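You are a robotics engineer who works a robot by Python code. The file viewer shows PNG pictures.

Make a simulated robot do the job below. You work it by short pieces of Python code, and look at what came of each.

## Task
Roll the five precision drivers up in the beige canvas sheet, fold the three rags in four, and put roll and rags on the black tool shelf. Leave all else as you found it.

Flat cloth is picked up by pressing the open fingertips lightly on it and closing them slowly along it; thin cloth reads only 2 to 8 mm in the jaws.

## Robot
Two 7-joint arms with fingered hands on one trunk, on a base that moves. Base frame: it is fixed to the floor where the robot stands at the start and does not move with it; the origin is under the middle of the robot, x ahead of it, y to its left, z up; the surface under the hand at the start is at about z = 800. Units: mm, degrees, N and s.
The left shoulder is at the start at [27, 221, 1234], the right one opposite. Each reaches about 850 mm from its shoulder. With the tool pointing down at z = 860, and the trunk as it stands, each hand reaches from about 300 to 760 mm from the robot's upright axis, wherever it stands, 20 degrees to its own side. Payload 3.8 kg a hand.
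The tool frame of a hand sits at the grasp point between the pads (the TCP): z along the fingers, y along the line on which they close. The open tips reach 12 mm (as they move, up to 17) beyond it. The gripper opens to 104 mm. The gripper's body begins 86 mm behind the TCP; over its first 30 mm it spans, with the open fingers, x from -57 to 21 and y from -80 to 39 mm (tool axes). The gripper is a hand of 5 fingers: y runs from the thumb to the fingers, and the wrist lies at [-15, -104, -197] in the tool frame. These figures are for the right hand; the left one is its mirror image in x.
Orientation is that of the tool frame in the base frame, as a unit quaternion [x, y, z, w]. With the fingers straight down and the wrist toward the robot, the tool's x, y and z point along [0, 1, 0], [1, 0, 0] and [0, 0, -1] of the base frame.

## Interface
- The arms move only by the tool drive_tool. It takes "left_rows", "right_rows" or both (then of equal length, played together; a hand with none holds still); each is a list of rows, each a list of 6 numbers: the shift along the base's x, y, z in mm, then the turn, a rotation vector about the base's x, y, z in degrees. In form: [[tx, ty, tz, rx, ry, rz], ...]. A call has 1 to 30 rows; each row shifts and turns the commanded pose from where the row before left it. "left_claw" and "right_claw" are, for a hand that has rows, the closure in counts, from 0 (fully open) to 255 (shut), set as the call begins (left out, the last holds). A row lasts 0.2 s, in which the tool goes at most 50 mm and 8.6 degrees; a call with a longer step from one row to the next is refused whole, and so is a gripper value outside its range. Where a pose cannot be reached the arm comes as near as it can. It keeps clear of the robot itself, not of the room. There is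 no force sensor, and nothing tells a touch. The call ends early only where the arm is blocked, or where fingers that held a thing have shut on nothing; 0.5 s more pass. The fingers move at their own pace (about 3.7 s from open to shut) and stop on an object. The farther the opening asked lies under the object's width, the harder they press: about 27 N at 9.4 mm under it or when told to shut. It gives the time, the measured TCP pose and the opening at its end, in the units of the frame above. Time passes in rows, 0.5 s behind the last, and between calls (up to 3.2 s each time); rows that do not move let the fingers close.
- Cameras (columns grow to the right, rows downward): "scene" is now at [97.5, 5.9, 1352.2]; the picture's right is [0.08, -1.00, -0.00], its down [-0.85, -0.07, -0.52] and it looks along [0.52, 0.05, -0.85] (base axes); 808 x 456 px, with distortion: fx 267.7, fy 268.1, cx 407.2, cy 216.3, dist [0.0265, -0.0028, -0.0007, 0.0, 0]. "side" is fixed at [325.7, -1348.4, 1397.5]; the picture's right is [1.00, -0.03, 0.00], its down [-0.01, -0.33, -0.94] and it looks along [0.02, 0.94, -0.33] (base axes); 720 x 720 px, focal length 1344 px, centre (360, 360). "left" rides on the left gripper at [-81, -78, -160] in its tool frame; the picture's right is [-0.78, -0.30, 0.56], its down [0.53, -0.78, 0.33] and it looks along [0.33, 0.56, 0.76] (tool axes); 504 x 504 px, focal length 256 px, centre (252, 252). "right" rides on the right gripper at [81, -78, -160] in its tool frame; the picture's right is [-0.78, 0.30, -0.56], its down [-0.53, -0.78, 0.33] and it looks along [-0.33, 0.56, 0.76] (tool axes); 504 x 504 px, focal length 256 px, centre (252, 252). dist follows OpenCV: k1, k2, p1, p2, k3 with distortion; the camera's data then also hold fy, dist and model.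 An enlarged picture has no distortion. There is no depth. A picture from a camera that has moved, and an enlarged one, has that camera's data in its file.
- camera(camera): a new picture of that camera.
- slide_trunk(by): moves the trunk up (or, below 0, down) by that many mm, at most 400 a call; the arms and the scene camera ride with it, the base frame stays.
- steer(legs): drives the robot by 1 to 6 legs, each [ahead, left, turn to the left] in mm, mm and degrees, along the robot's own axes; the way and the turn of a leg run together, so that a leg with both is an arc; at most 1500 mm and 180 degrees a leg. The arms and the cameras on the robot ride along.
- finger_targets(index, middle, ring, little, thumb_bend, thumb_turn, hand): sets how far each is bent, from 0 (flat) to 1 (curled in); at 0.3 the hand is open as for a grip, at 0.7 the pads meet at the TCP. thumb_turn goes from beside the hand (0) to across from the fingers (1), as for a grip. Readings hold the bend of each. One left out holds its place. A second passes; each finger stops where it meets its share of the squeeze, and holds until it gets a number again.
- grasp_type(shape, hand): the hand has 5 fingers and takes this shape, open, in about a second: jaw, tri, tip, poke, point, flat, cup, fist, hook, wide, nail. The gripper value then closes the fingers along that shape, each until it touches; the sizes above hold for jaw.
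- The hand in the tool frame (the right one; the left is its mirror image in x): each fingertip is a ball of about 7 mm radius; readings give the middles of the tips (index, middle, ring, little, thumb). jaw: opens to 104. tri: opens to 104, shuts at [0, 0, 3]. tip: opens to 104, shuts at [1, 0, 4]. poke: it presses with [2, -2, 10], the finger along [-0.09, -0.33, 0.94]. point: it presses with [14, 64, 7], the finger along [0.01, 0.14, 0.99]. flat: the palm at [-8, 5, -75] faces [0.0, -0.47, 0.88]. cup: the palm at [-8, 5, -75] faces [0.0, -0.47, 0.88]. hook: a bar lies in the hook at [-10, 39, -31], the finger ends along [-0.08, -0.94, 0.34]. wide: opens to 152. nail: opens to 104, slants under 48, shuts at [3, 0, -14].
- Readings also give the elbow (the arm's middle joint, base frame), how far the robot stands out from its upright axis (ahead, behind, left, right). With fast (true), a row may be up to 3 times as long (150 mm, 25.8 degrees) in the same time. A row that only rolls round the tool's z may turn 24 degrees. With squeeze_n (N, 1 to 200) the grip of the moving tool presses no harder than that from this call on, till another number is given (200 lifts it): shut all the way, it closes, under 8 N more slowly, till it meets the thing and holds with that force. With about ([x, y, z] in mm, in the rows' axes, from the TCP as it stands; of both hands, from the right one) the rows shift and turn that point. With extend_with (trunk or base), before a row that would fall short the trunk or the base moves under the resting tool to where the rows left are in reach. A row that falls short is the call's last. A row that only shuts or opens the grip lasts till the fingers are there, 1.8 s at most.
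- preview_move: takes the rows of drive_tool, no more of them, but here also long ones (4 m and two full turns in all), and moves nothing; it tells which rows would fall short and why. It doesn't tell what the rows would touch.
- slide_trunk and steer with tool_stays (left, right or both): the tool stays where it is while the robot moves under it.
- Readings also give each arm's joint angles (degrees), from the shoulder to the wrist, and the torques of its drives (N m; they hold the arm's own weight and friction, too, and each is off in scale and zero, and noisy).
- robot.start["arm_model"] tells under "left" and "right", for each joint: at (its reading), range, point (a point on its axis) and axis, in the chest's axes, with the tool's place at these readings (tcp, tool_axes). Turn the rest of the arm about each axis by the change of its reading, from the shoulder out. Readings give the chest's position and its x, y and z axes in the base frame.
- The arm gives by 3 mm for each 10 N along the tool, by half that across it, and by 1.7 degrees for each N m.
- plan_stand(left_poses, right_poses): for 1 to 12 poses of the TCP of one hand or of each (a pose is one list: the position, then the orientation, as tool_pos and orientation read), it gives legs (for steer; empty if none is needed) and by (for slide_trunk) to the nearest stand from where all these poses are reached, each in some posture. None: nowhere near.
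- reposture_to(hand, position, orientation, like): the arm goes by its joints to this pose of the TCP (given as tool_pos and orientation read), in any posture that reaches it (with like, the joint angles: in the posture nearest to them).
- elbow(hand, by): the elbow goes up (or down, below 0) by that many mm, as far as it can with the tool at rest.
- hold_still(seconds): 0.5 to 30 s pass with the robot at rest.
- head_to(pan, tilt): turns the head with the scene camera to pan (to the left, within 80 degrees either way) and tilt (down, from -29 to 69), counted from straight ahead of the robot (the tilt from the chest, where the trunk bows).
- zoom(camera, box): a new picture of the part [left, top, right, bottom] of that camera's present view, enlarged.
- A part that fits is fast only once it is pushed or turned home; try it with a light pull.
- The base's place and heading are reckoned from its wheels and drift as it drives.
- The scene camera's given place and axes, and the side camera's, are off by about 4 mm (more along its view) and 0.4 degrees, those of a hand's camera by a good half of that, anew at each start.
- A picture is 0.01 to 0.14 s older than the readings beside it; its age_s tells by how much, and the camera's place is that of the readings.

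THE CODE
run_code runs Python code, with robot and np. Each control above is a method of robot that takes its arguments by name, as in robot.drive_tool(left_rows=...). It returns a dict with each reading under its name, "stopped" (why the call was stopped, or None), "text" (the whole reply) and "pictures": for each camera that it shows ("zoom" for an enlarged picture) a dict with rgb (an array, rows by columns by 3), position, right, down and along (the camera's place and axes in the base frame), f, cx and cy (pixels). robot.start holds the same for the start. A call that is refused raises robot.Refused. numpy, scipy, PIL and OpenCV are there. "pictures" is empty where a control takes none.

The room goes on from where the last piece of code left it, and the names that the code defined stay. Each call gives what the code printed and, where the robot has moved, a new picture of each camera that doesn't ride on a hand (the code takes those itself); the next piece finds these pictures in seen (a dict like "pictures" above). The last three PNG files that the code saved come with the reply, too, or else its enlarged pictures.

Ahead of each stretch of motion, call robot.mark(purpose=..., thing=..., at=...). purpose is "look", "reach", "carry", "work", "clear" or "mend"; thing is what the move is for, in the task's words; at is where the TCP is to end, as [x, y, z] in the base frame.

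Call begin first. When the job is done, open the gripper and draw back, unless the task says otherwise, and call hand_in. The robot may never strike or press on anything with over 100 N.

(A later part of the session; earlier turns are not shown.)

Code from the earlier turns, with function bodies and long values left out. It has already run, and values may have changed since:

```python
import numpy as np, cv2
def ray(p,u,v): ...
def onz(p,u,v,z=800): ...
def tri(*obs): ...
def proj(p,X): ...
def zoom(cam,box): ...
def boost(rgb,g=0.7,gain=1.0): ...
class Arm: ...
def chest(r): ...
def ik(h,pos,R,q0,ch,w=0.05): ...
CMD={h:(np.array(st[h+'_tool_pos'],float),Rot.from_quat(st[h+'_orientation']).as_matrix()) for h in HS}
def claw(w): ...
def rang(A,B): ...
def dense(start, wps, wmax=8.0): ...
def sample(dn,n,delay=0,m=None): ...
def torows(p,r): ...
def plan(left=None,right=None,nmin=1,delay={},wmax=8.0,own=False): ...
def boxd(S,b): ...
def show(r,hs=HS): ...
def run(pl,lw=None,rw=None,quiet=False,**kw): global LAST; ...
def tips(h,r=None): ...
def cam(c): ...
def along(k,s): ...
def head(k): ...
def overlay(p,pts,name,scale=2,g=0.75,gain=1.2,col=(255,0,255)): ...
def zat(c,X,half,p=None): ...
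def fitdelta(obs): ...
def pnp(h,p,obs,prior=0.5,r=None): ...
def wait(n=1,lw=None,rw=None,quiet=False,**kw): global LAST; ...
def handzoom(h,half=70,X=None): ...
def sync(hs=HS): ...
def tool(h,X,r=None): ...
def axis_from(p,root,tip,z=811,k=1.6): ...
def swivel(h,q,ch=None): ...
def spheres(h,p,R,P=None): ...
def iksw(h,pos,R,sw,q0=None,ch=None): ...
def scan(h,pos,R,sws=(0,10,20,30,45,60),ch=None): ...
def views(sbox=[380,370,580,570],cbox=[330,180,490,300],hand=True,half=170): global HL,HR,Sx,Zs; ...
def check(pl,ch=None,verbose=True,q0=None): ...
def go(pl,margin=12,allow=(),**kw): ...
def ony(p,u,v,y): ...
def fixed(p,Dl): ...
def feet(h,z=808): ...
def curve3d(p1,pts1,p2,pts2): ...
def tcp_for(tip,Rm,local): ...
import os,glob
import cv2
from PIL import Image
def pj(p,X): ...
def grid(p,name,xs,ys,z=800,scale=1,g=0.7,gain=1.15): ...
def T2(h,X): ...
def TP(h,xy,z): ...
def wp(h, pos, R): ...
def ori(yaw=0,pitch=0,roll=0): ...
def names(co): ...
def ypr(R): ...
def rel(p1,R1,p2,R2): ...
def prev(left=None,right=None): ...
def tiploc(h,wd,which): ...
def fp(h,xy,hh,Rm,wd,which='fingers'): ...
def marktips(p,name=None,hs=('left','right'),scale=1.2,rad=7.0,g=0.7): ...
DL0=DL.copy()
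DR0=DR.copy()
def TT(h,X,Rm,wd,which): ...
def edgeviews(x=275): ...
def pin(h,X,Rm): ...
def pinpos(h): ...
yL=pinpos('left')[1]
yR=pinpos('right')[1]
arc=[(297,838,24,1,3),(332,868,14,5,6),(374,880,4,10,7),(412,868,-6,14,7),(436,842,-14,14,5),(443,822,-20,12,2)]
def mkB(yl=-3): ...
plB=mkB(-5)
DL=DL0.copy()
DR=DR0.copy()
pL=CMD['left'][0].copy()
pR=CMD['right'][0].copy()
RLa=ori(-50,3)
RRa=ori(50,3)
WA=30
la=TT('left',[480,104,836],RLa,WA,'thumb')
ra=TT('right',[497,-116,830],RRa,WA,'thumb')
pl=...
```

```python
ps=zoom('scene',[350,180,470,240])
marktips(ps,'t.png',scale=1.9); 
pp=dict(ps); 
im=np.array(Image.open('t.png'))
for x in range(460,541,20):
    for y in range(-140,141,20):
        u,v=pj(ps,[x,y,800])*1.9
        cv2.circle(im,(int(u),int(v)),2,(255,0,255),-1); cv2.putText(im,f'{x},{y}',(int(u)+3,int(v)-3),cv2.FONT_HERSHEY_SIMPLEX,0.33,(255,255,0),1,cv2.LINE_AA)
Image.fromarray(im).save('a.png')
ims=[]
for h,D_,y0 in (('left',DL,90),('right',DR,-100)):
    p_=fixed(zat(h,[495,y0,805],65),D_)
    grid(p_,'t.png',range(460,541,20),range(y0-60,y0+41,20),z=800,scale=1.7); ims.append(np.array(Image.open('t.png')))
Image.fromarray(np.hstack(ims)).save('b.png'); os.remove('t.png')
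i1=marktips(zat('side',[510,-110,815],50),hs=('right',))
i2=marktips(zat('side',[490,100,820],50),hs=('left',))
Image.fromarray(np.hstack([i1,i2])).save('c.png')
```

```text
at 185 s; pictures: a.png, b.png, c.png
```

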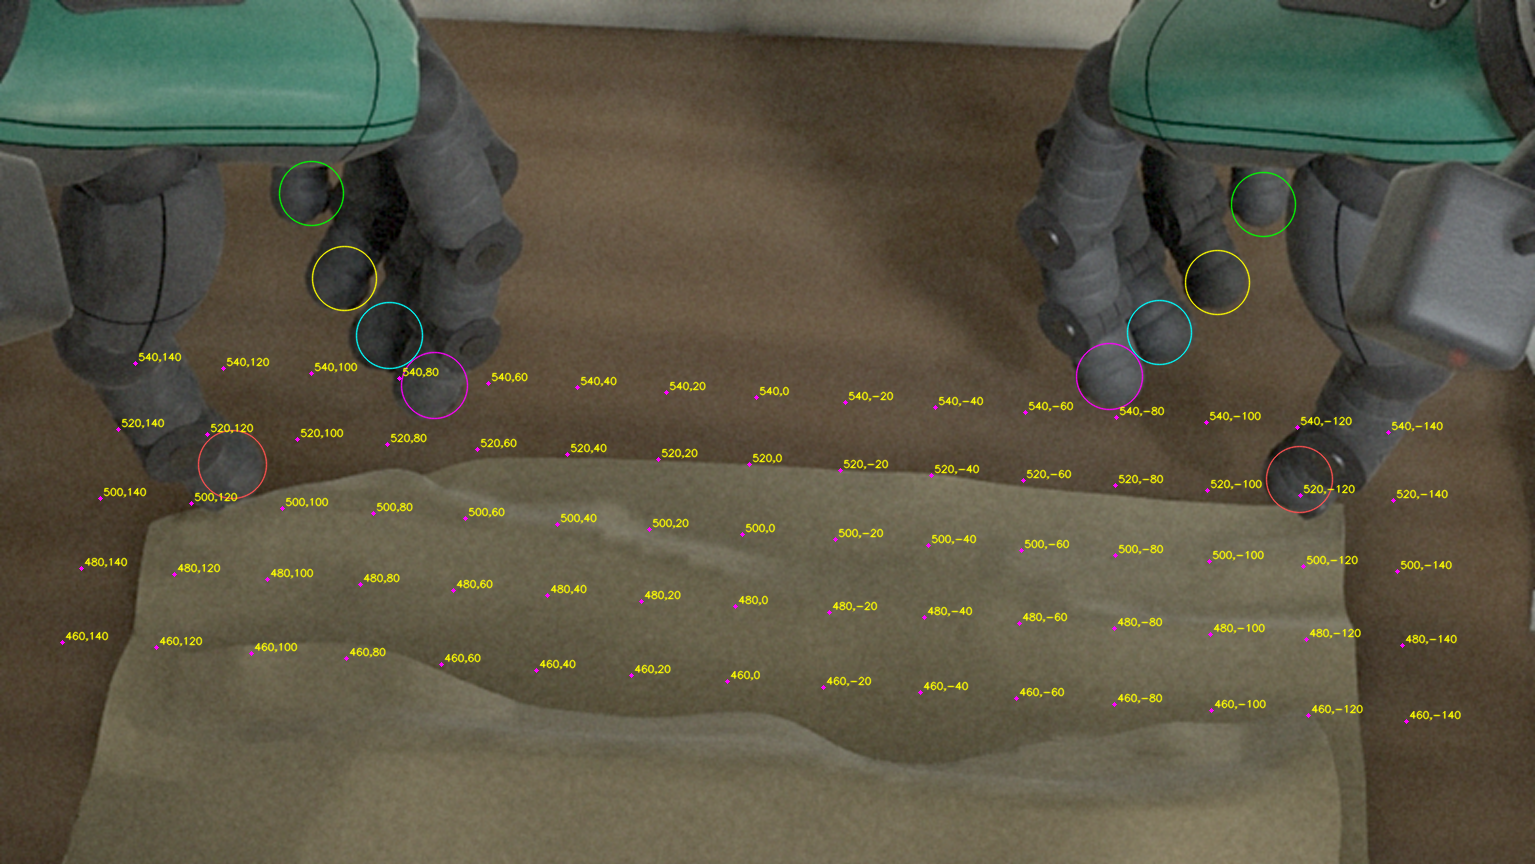

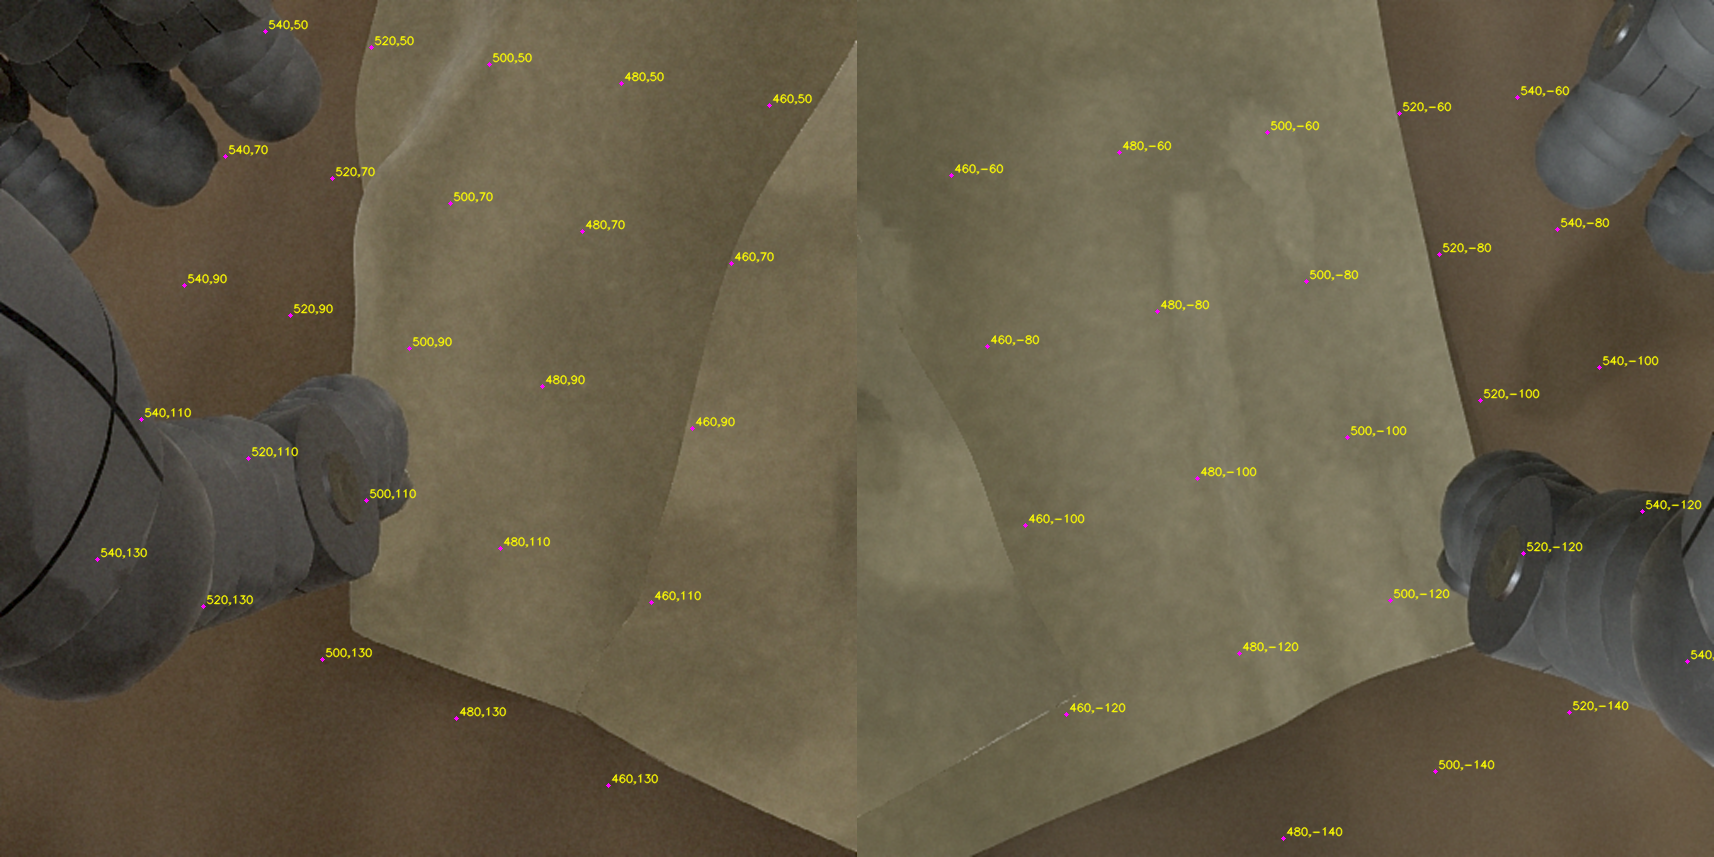

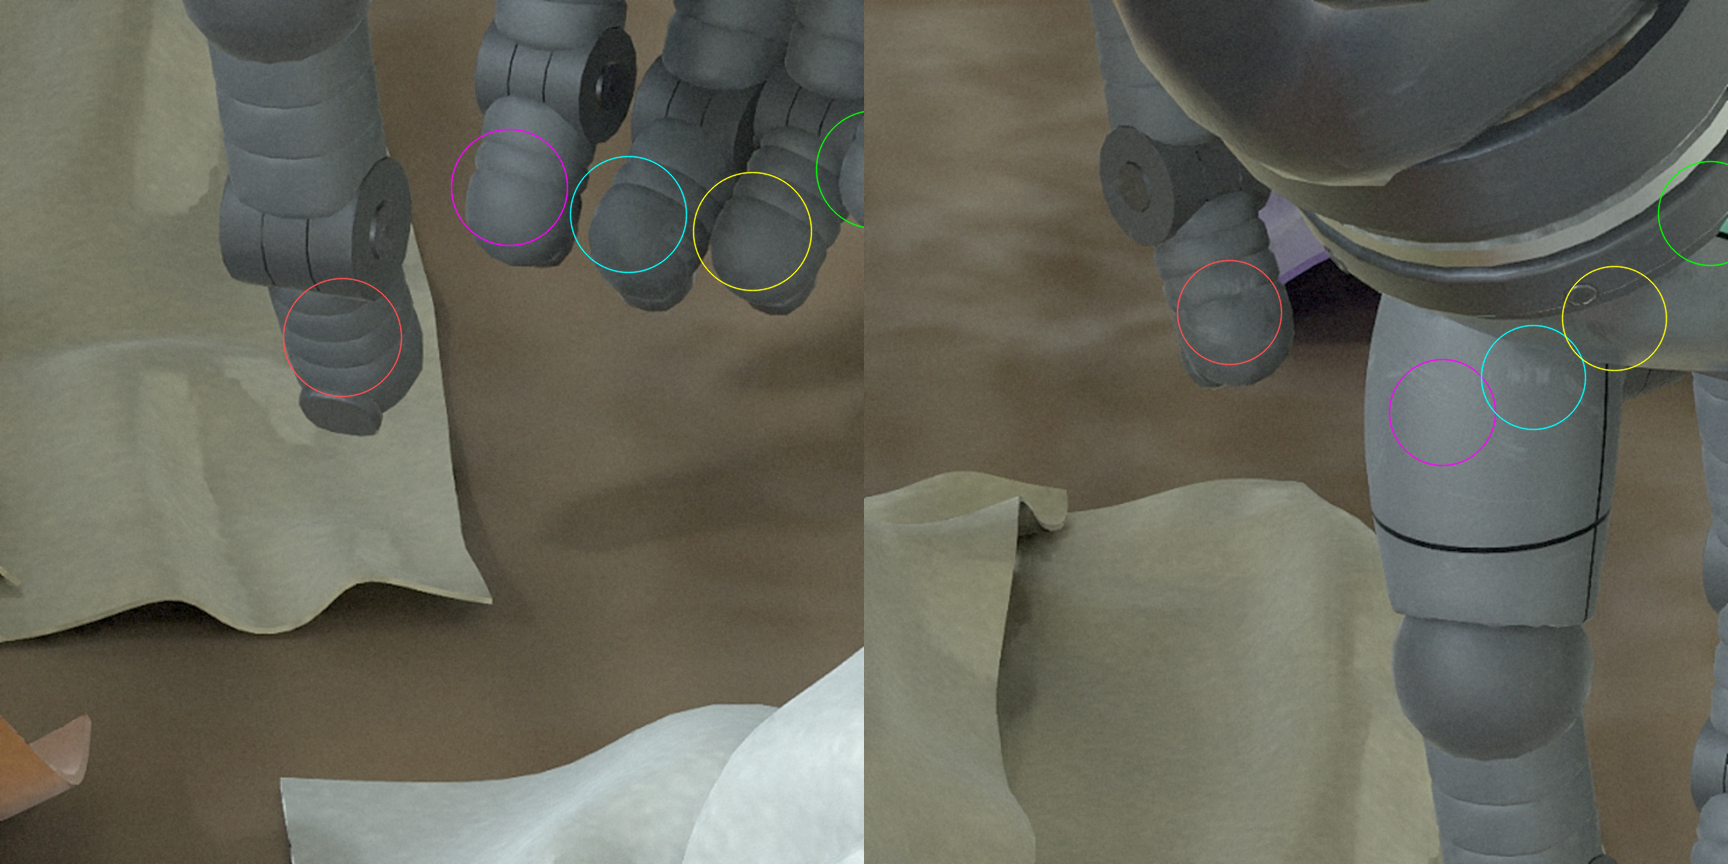

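```python
RLa=ori(-40,4); RRa=ori(48,4)
WLa=38; WRa=32
def TZ(h,xy,zt,Rm,wd,which='thumb'):
    v=T2(h,[xy[0],xy[1],0]); v[2]=zt
    return tcp_for(v,Rm,tiploc(h,wd,which))
l1=TZ('left',(492.5,103),812.3,RLa,WLa); r1=TZ('right',(504.5,-117),811.8,RRa,WRa)
robot.mark(purpose='reach',thing='beige canvas sheet',at=[float(x) for x in r1])
pl=plan(left=[(l1+[0,0,14],RLa,9),(l1+[0,0,4],RLa,6),(l1,RLa,2.5),(l1+[-2,-23,0],RLa,5)],
        right=[(r1+[0,0,14],RRa,9),(r1+[0,0,4],RRa,6),(r1,RRa,2.5),(r1+[-3,23,0],RRa,5)])
r=go(pl,lw=WLa,rw=WRa,allow=('left table','right table'))
def Aviews():
    marktips(zoom('scene',[355,185,465,245]),'a.png',scale=1.9,hs=())
    Image.fromarray(np.hstack([marktips(fixed(zat(h,tool(h,np.array([0,0,8.]))+D_,70),D_),hs=(),scale=1.6) for h,D_ in (('left',DL),('right',DR))])).save('b.png')
    marktips(zat('side',[490,-60,815],70),'c.png',hs=())
Aviews()
```

```text
left end q [ 33.6  12.9 -23.6  72.   39.3 -58.3 -26.3] elbow [115.  230.7 999.8]
right end q [ 43.2  11.4 -37.5  62.1  48.8 -53.4 -28.3] elbow [ 149.8 -305.6 1026.9]
rows 12 {'left lever': (21, 16, 1), 'hands': (38, (3, 3), 12)} {'q2': (np.float64(12.9), 12)}
t 187.5 stopped None chest [-94.3, -44.2, 1236.7]
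left [513.   53.9 819.3] err [0.4 0.2 2.3] 0.2 w 36.4 elbow [116.9, 231.0, 1000.9] q [34.1, 13.0, -23.8, 71.6, 39.7, -58.5, -26.3] tq [11.02, 0.69, 1.93, 5.46, 0.4, 0.28, 0.05]
    tips [[-6.2, 25.2, 4.3], [11.1, 26.2, 3.9], [28.2, 25.8, 0.3], [42.5, 27.5, -12.1], [0.5, -26.7, 3.5]]
right [520.6 -79.  819.3] err [0.6 0.3 3. ] 0.4 w 30.6 elbow [151.9, -304.0, 1029.0] q [43.8, 11.1, -37.4, 61.4, 49.0, -54.1, -28.5] tq [14.27, -1.55, 3.5, 4.98, 0.4, 0.51, 0.1]
    tips [[6.3, 23.0, 3.0], [-10.7, 22.6, 3.1], [-28.2, 23.2, -0.6], [-42.8, 25.6, -11.2], [-0.6, -23.7, 3.1]]
at 188 s; pictures: scene, side, a.png, b.png, c.png
```

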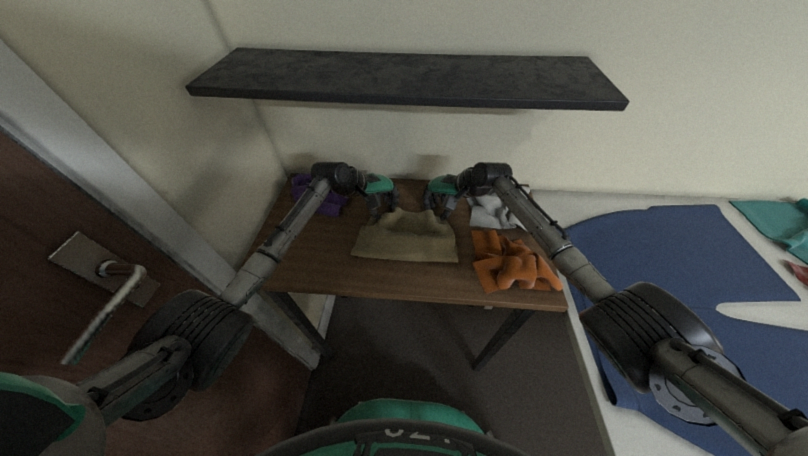

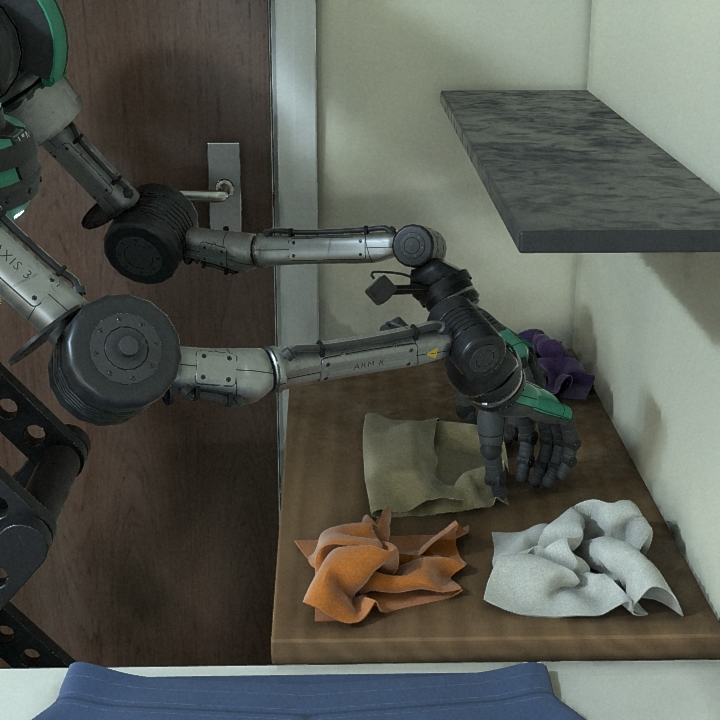

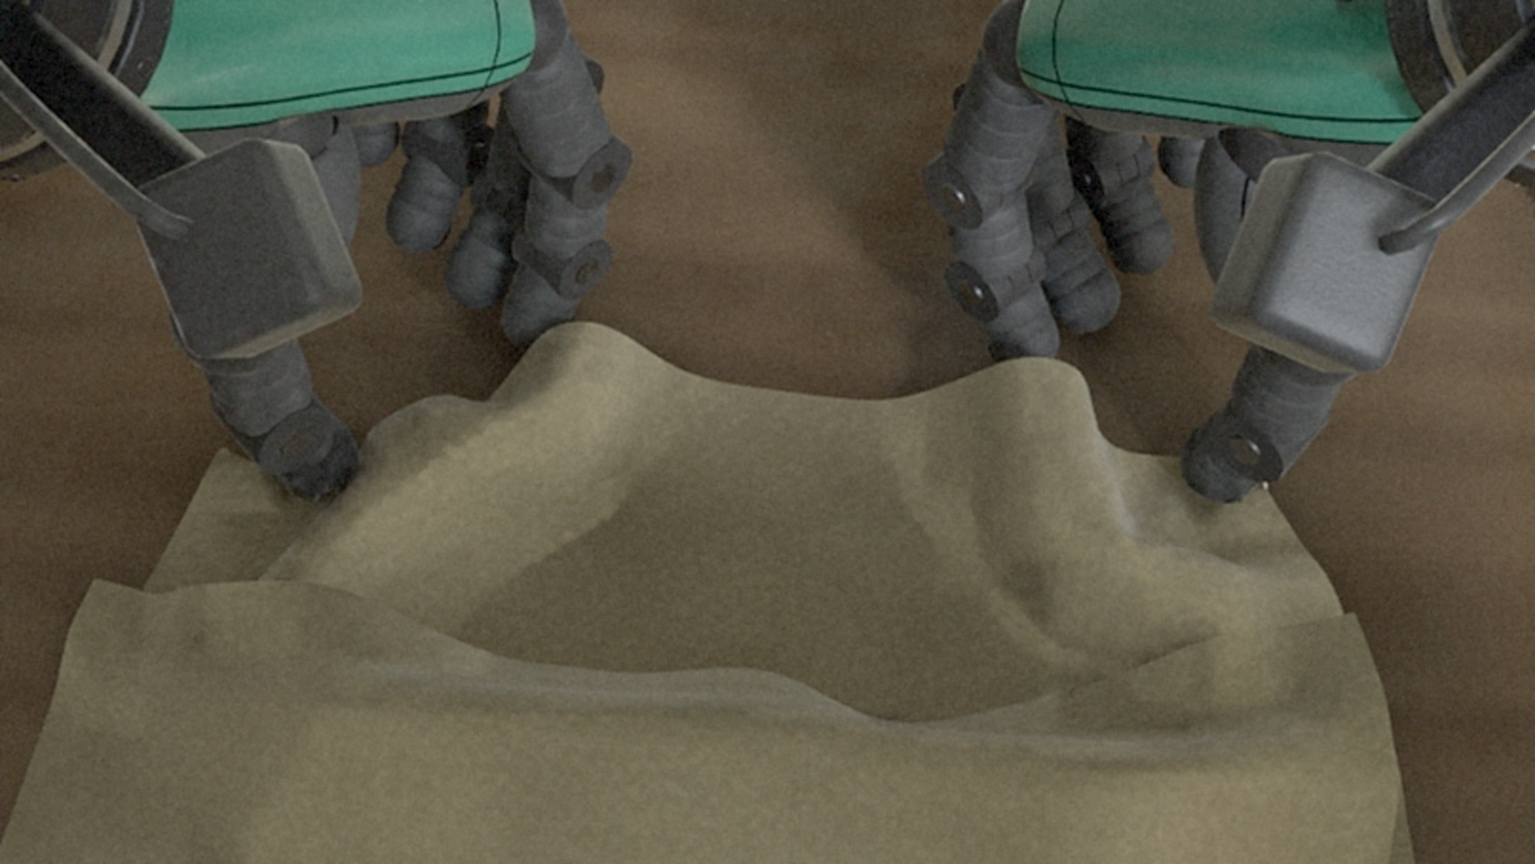

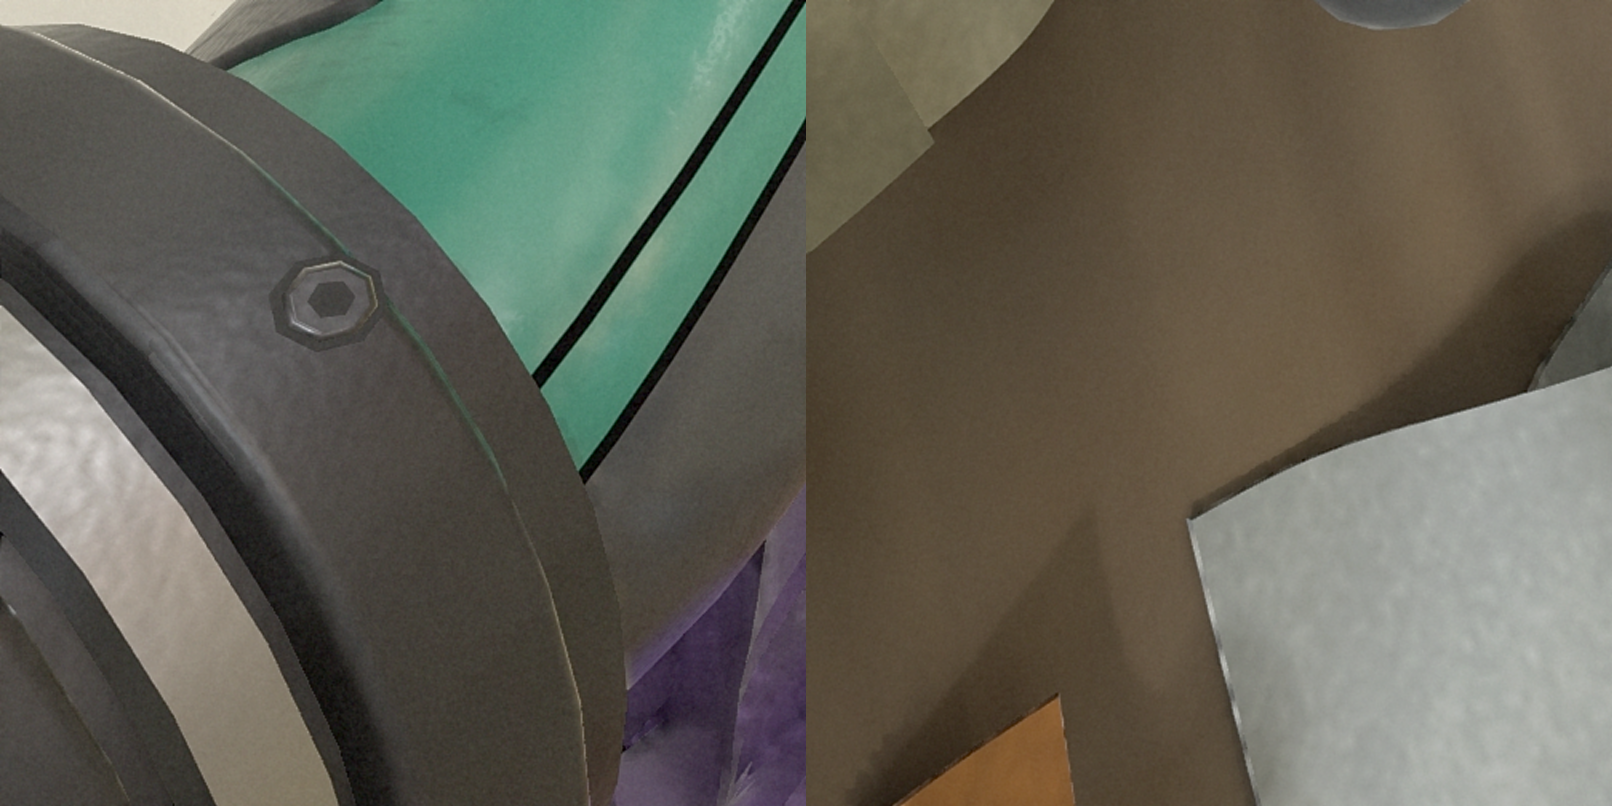

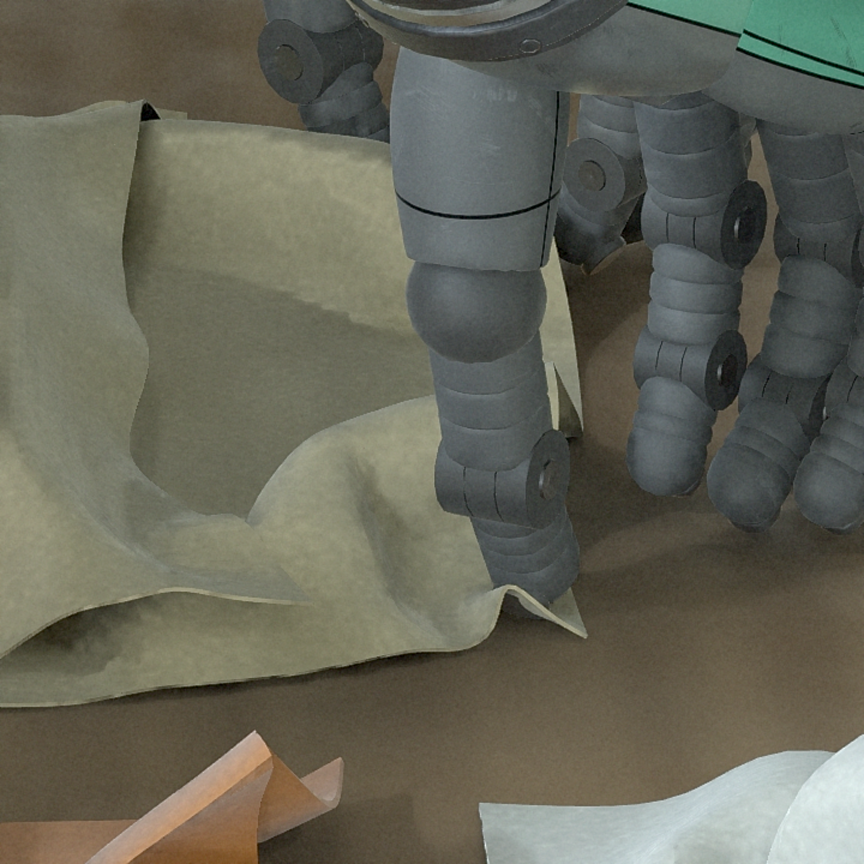

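```python
def tcpw(h,loc=(0,0,8.)):
    return CMD[h][0]+CMD[h][1]@np.array(loc)+(DL if h=='left' else DR)
def hz(h,half=70,loc=(0,0,8.)):
    D_=DL if h=='left' else DR
    return fixed(zat(h,tcpw(h,loc)-D_,half),D_)
hl=hz('left',70,(-8,5,5)); hr=hz('right',70,(8,5,5))
ps=zoom('scene',[365,195,455,240])
Image.fromarray(np.hstack([marktips(hl,hs=(),scale=1.6),marktips(hr,hs=(),scale=1.6)])).save('b.png')
marktips(ps,'a.png',scale=1.9,hs=('left','right'))
print(tips('left')+DL,tips('right')+DR)
```

```text
[[526.9  41.8 812.7]
 [538.8  54.4 813.2]
 [549.4  67.8 816.7]
 [559.3  78.2 829.2]
 [491.6  80.3 810. ]] [[528.9 -54.6 812.3]
 [541.3 -66.2 812.1]
 [554.5 -77.6 815.8]
 [566.6 -86.1 826.5]
 [502.9 -93.9 809.2]]
at 188 s; pictures: b.png, a.png
```

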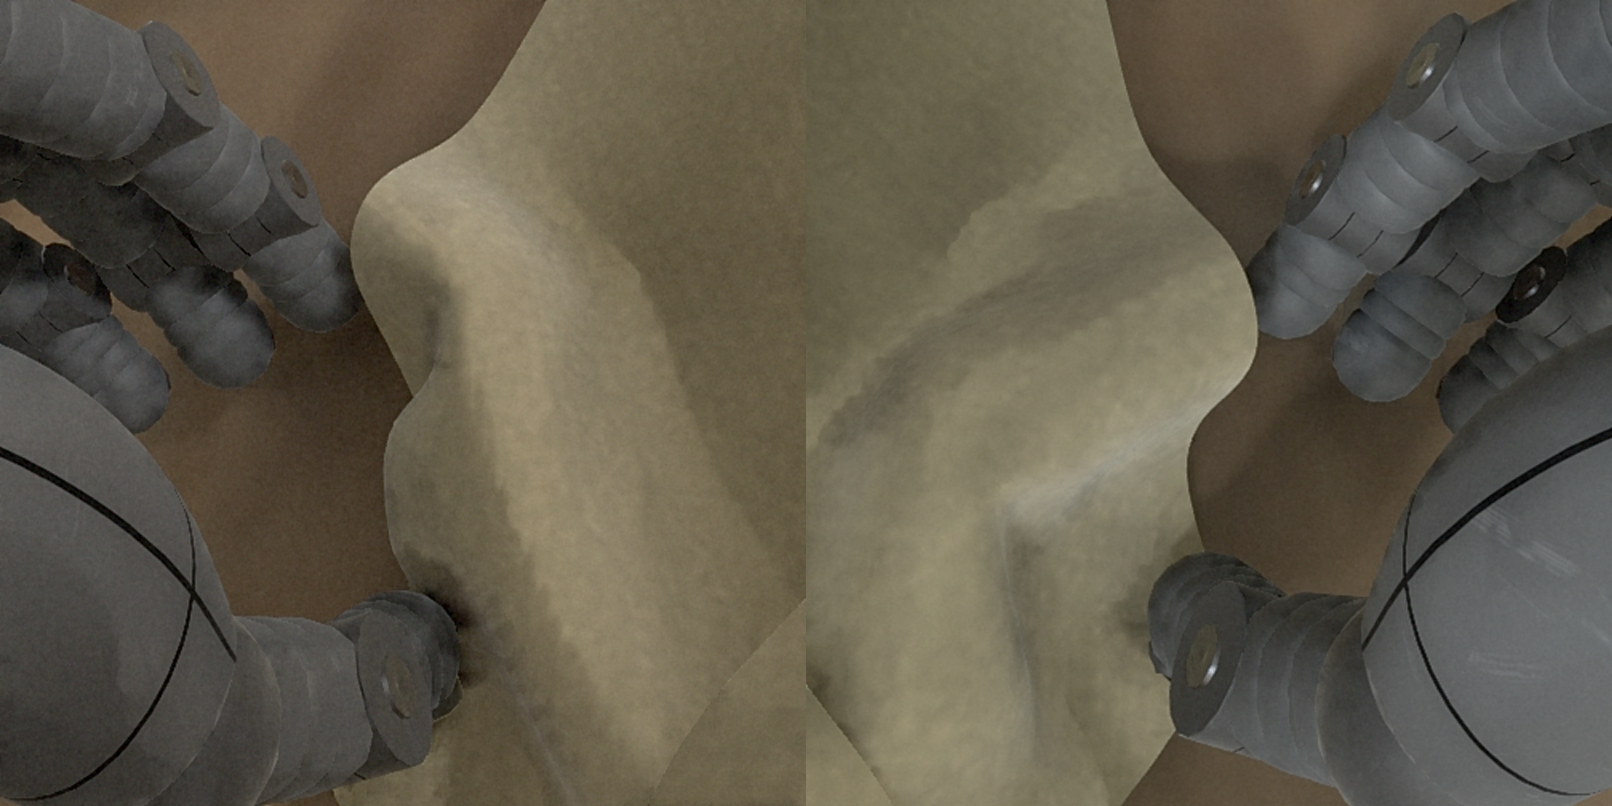

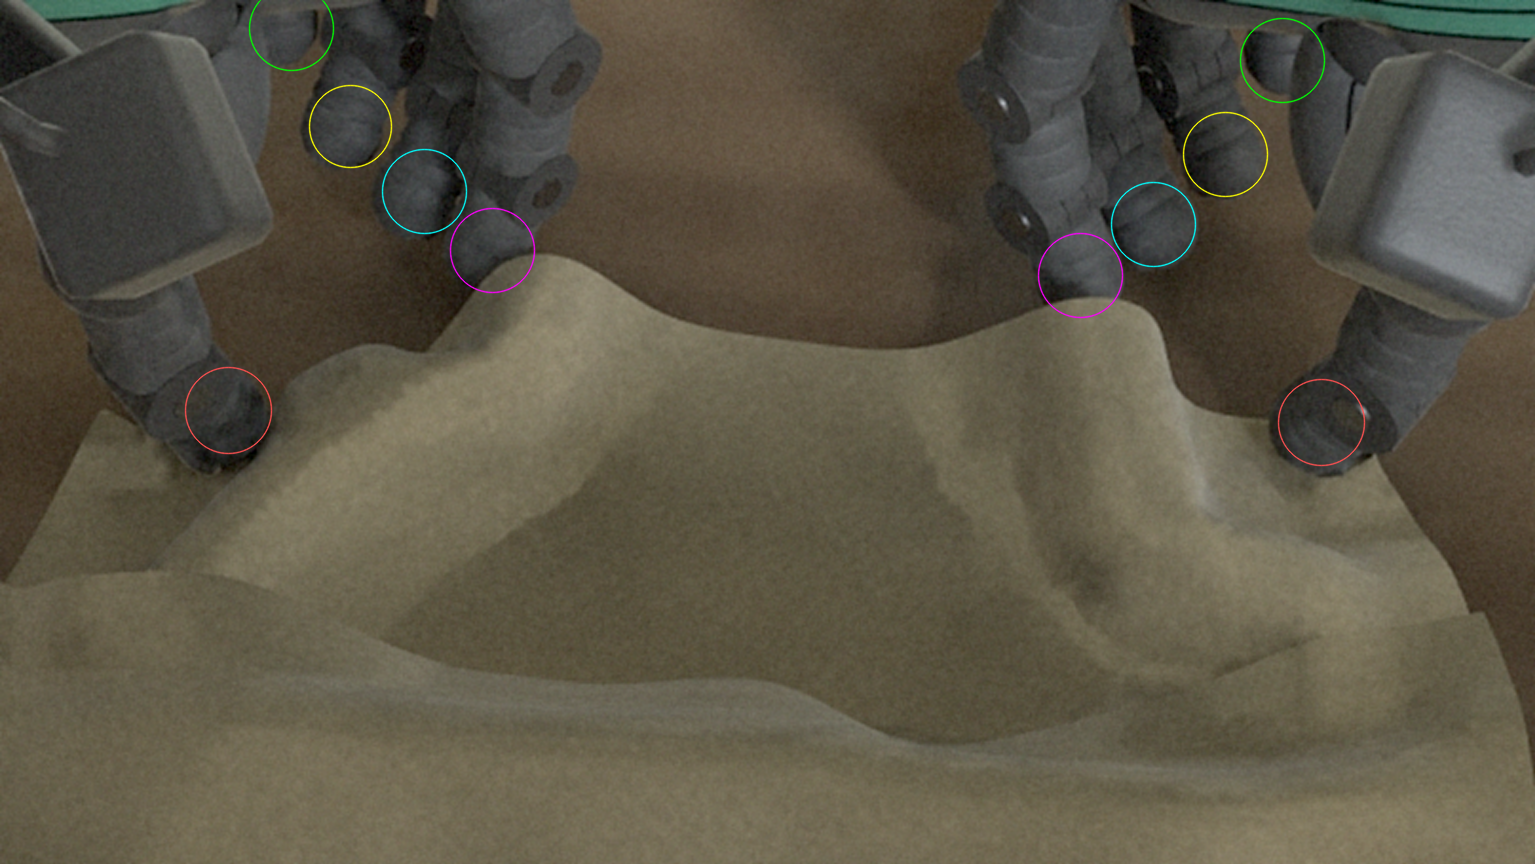

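```python
def matchcurve(pa,A,pb,B,sa=1,sb=1):
    # A,B: polylines in the two pictures; for each point of A find the best point on B
    B=np.array(B,float)/sb
    Bd=np.vstack([np.linspace(B[i],B[i+1],12,endpoint=False) for i in range(len(B)-1)])
    for a in np.array(A,float)/sa:
        res=[tri((pa,*a),(pb,*b)) for b in Bd]
        e=np.array([sum(r[1]) for r in res]); ok=[i for i in range(len(e)) if (i==0 or e[i]<=e[i-1]) and (i==len(e)-1 or e[i]<=e[i+1]) and e[i]<3 and 790<res[i][0][2]<850]
        print(a*sa,[(np.round(res[i][0],1).tolist(),round(e[i],1)) for i in ok])
SR=[(900,350),(940,345),(1000,322),(1050,304),(1100,297),(1140,305),(1160,330),(1172,380),(1190,402),(1230,415),(1270,420)]
HRp=[(1106-806,0),(1130-806,110),(1165-806,175),(1215-806,225),(1250-806,280),(1258-806,340),(1245-806,378),(1200-806,420),(1187-806,465),(1195-806,520),(1203-806,555)]
matchcurve(ps,SR,hr,HRp,1.9,1.6)
print()
SL=[(800,345),(720,332),(660,315),(610,280),(570,258),(540,254),(500,266),(465,305),(430,352),(375,345),(320,360),(288,385)]
HLp=[(545,0),(490,90),(455,135),(400,165),(365,195),(351,245),(358,290),(385,345),(412,398),(390,430),(384,490),(395,555),(410,590)]
matchcurve(ps,SL,hl,HLp,1.9,1.6)
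```

```text
[900. 350.] [([518.1, -25.6, 804.7], np.float64(1.6)), ([525.9, -25.5, 795.5], np.float64(1.0))]
[940. 345.] [([504.5, -32.1, 822.7], np.float64(2.6)), ([509.5, -32.1, 816.8], np.float64(2.2)), ([514.8, -32.1, 810.5], np.float64(1.8)), ([520.6, -32.1, 803.6], np.float64(1.4)), ([524.7, -32.1, 798.7], np.float64(1.2)), ([526.9, -32.0, 796.3], np.float64(1.2)), ([531.4, -31.9, 791.4], np.float64(1.4))]
[1000.  322.] [([486.5, -41.3, 848.3], np.float64(1.6)), ([489.1, -41.3, 845.3], np.float64(1.4)), ([491.8, -41.4, 842.2], np.float64(1.2)), ([494.6, -41.5, 838.9], np.float64(1.0)), ([499.0, -41.5, 833.6], np.float64(0.6)), ([503.9, -41.6, 827.9], np.float64(0.2)), ([507.4, -41.7, 824.1], np.float64(0.4)), ([511.1, -41.7, 820.1], np.float64(0.6)), ([515.0, -41.7, 815.9], np.float64(0.8)), ([519.1, -41.7, 811.4], np.float64(1.0)), ([523.5, -41.7, 806.6], np.float64(1.2)), ([528.2, -41.7, 801.6], np.float64(1.4)), ([530.4, -41.7, 799.1], np.float64(1.4)), ([535.0, -41.8, 793.8], np.float64(1.2))]
[1050.  304.] [([490.9, -49.0, 847.0], np.float64(0.0)), ([492.4, -49.0, 845.4], np.float64(0.0)), ([493.9, -49.0, 843.7], np.float64(0.0)), ([497.1, -49.1, 840.3], np.float64(0.2)), ([500.4, -49.2, 836.7], np.float64(0.4)), ([502.2, -49.2, 834.8], np.float64(0.4)), ([505.8, -49.2, 830.9], np.float64(0.6)), ([509.5, -49.3, 826.8], np.float64(0.6)), ([511.4, -49.4, 824.7], np.float64(0.6)), ([513.2, -49.4, 822.6], np.float64(0.6)), ([517.2, -49.6, 818.2], np.float64(0.4)), ([519.2, -49.6, 815.8], np.float64(0.4)), ([523.6, -49.7, 810.9], np.float64(0.2)), ([528.2, -49.9, 805.7], np.float64(0.0)), ([530.6, -50.0, 803.0], np.float64(0.0)), ([533.1, -50.0, 800.1], np.float64(0.0))]
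[1100.  297.] [([492.4, -56.2, 848.7], np.float64(1.6)), ([493.9, -56.3, 847.0], np.float64(1.6)), ([497.0, -56.4, 843.5], np.float64(1.4)), ([498.7, -56.5, 841.6], np.float64(1.4)), ([500.4, -56.6, 839.7], np.float64(1.4)), ([503.9, -56.8, 835.7], np.float64(1.2)), ([505.8, -56.8, 833.6], np.float64(1.2)), ([514.4, -57.4, 823.3], np.float64(0.0))]
[1140.  305.] [([511.2, -63.6, 825.6], np.float64(0.2)), ([511.7, -63.7, 824.8], np.float64(0.2))]
[1160.  330.] [([511.1, -67.2, 819.9], np.float64(0.0))]
[1172.  380.] [([510.7, -69.9, 808.4], np.float64(0.0))]
[1190.  402.] [([511.8, -73.2, 802.0], np.float64(0.2))]
[1230.  415.] [([512.6, -80.0, 798.4], np.float64(0.0))]
[1270.  420.] [([509.0, -85.6, 802.5], np.float64(1.4))]

[800. 345.] [([521.0, -9.5, 801.6], np.float64(1.8)), ([523.4, -9.3, 798.8], np.float64(1.8)), ([528.5, -9.0, 792.9], np.float64(1.6))]
[720. 332.] [([499.6, 1.8, 828.5], np.float64(2.6)), ([501.5, 2.0, 826.3], np.float64(2.6)), ([505.6, 2.3, 821.6], np.float64(2.4)), ([507.7, 2.5, 819.1], np.float64(2.4)), ([512.2, 2.9, 814.0], np.float64(2.2)), ([514.5, 3.1, 811.3], np.float64(2.2)), ([519.5, 3.5, 805.5], np.float64(2.0)), ([524.8, 4.0, 799.4], np.float64(1.8)), ([527.6, 4.2, 796.1], np.float64(1.8)), ([529.2, 4.4, 794.3], np.float64(1.8)), ([530.8, 4.5, 792.5], np.float64(1.8)), ([532.5, 4.6, 790.7], np.float64(1.8))]
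[660. 315.] [([484.8, 9.8, 848.0], np.float64(2.2)), ([488.1, 10.1, 844.2], np.float64(2.0)), ([489.8, 10.3, 842.2], np.float64(2.0)), ([493.4, 10.7, 838.1], np.float64(1.8)), ([495.3, 10.9, 835.9], np.float64(1.8)), ([499.2, 11.3, 831.4], np.float64(1.6)), ([501.3, 11.5, 829.0], np.float64(1.6)), ([505.7, 12.0, 823.9], np.float64(1.4)), ([508.0, 12.2, 821.3], np.float64(1.4)), ([509.3, 12.4, 819.8], np.float64(1.4)), ([510.7, 12.5, 818.3], np.float64(1.4)), ([512.0, 12.6, 816.8], np.float64(1.4)), ([513.4, 12.8, 815.3], np.float64(1.4)), ([514.8, 12.9, 813.7], np.float64(1.4)), ([517.8, 13.2, 810.4], np.float64(1.6)), ([519.3, 13.4, 808.8], np.float64(1.6)), ([520.8, 13.5, 807.0], np.float64(1.6)), ([522.4, 13.7, 805.3], np.float64(1.6)), ([524.0, 13.9, 803.5], np.float64(1.6)), ([525.7, 14.0, 801.7], np.float64(1.6))]
[610. 280.] [([487.1, 18.0, 849.8], np.float64(1.8)), ([490.7, 18.5, 845.7], np.float64(2.0)), ([492.6, 18.7, 843.5], np.float64(2.0)), ([493.7, 18.8, 842.3], np.float64(2.0)), ([494.8, 19.0, 841.1], np.float64(2.0)), ([495.9, 19.1, 839.9], np.float64(2.0)), ([497.1, 19.2, 838.6], np.float64(2.0)), ([498.3, 19.4, 837.3], np.float64(2.0)), ([499.5, 19.5, 836.0], np.float64(2.0)), ([500.7, 19.7, 834.6], np.float64(2.0)), ([501.9, 19.8, 833.3], np.float64(2.0)), ([503.2, 20.0, 831.9], np.float64(2.0)), ([504.5, 20.1, 830.4], np.float64(2.0)), ([505.9, 20.3, 828.9], np.float64(2.0)), ([516.6, 21.3, 818.4], np.float64(0.2)), ([518.3, 21.5, 816.7], np.float64(0.2)), ([528.5, 22.5, 806.8], np.float64(2.0))]
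[570. 258.] [([512.0, 27.0, 828.1], np.float64(0.2)), ([514.5, 27.3, 825.5], np.float64(0.0)), ([518.5, 27.8, 821.4], np.float64(0.4)), ([525.7, 28.7, 814.1], np.float64(1.2)), ([528.8, 29.1, 810.7], np.float64(1.2)), ([541.5, 30.9, 795.7], np.float64(0.0))]
[540. 254.] [([500.4, 30.1, 841.5], np.float64(0.0)), ([502.7, 30.4, 839.2], np.float64(0.2)), ([506.2, 30.9, 835.6], np.float64(0.6)), ([509.9, 31.4, 831.9], np.float64(1.0)), ([518.3, 32.6, 822.7], np.float64(1.0)), ([528.1, 34.1, 811.1], np.float64(0.0)), ([531.7, 34.6, 806.9], np.float64(0.2))]
[500. 266.] [([521.5, 39.8, 815.1], np.float64(0.2)), ([522.6, 40.0, 813.6], np.float64(0.2))]
[465. 305.] [([519.3, 45.6, 807.6], np.float64(0.4)), ([519.9, 45.8, 806.5], np.float64(0.4))]
[430. 352.] [([516.3, 51.6, 798.5], np.float64(0.2)), ([521.0, 52.6, 792.7], np.float64(0.6))]
[375. 345.] [([495.2, 55.5, 825.8], np.float64(2.8)), ([499.3, 56.4, 820.8], np.float64(2.4)), ([503.6, 57.4, 815.6], np.float64(2.0)), ([511.3, 59.6, 805.3], np.float64(0.2))]
[320. 360.] [([503.4, 67.3, 809.9], np.float64(0.0))]
[288. 385.] [([501.6, 72.5, 805.5], np.float64(0.0))]
at 188 s; pictures: none, as the robot has not moved
```

```python
RLb=ori(-52,-6); RRb=ori(50,-6)
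l2=TZ('left',(529,27),816,RLb,WLa,'index'); r2=TZ('right',(525,-53),816,RRb,WRa,'index')
pL=CMD['left'][0].copy(); pR=CMD['right'][0].copy()
robot.mark(purpose='reach',thing='beige canvas sheet',at=[float(x) for x in r2])
pl=plan(left=[(pL+[1,0,7],ori(-41,-2),4),(TZ('left',(531,32),818,RLb,WLa,'index'),RLb,5),(l2,RLb,4)],right=[(pR+[0,0,7],ori(48,-2),4),(TZ('right',(528,-53),818,RRb,WRa,'index'),RRb,4),(r2,RRb,4)])
r=go(pl,allow=('left table','right table'))
def Aviews():
    global hl,hr,ps
    hl=hz('left',70,(-8,5,5)); hr=hz('right',70,(8,5,5))
    ps=zoom('scene',[365,195,455,240])
    Image.fromarray(np.hstack([marktips(hl,hs=(),scale=1.6),marktips(hr,hs=(),scale=1.6)])).save('b.png')
    marktips(ps,'a.png',scale=1.9,hs=())
    marktips(zat('side',[490,-60,815],70),'c.png',hs=())
Aviews(); print(tips('left')+DL,tips('right')+DR)
```

```text
left end q [ 46.2   8.5 -28.1  56.2  42.9 -67.6 -37.3] elbow [ 162.8  206.1 1039.2]
right end q [ 50.5   7.2 -40.7  53.8  46.3 -62.1 -26.8] elbow [ 174.6 -283.2 1052.4]
rows 7 {'hands': (3, (3, 3), 7), 'left lever': (44, 16, 1)} {'q2': (np.float64(8.5), 7)}
NOT RUN: ['hands']
Traceback (most recent call last):
  File "code96", line 6, in <module>
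    r=go(pl,allow=('left table','right table'))
  File "code47", line 31, in go
    if bad: print('NOT RUN:',bad);raise SystemExit
                                  ^^^^^^^^^^^^^^^^
SystemExit
at 188 s; pictures: none, as the robot has not moved
```

```python
pl=plan(right=[(pR+[0,0,7],ori(48,-2),4),(TZ('right',(526,-53),817,RRb,WRa,'index'),RRb,4),(TZ('right',(516,-54),815.5,RRb,WRa,'index'),RRb,4)])
r=go(pl,allow=('left table','right table'))
def Aviews():
    global hl,hr,ps
    hl=hz('left',70,(-8,5,5)); hr=hz('right',70,(8,5,5))
    ps=zoom('scene',[365,195,455,240])
    Image.fromarray(np.hstack([marktips(hl,hs=(),scale=1.6),marktips(hr,hs=(),scale=1.6)])).save('b.png')
    marktips(ps,'a.png',scale=1.9,hs=())
    marktips(zat('side',[490,-60,815],70),'c.png',hs=())
Aviews(); print(tips('left')+DL,tips('right')+DR)
```

```text
right end q [ 48.7   8.7 -40.9  57.8  45.7 -62.9 -25.1] elbow [ 168.1 -290.7 1045.4]
rows 7 {'hands': (27, (3, 3), 4)} {}
t 189.6 stopped None chest [-93.4, -43.7, 1236.6]
right [508.  -78.5 821.6] err [-0.3  0.   0.1] 0.2 w 30.8 elbow [169.3, -291.1, 1044.9] q [48.6, 8.8, -41.0, 58.3, 45.4, -63.2, -24.7] tq [16.67, -1.12, 5.27, 6.43, 0.4, 0.77, 0.07]
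    tips [[6.3, 23.0, 3.0], [-10.7, 22.6, 3.1], [-28.2, 23.2, -0.6], [-42.8, 25.6, -11.2], [-0.6, -23.7, 3.1]]
[[527.4  41.9 812.3]
 [539.3  54.5 812.8]
 [549.9  67.9 816.3]
 [559.8  78.3 828.8]
 [491.1  79.8 809.8]] [[515.2 -54.2 810.6]
 [527.9 -65.5 810.6]
 [542.  -75.9 814.2]
 [555.4 -82.6 824.5]
 [490.6 -94.2 815.6]]
at 190 s; pictures: scene, side, b.png, a.png, c.png
```

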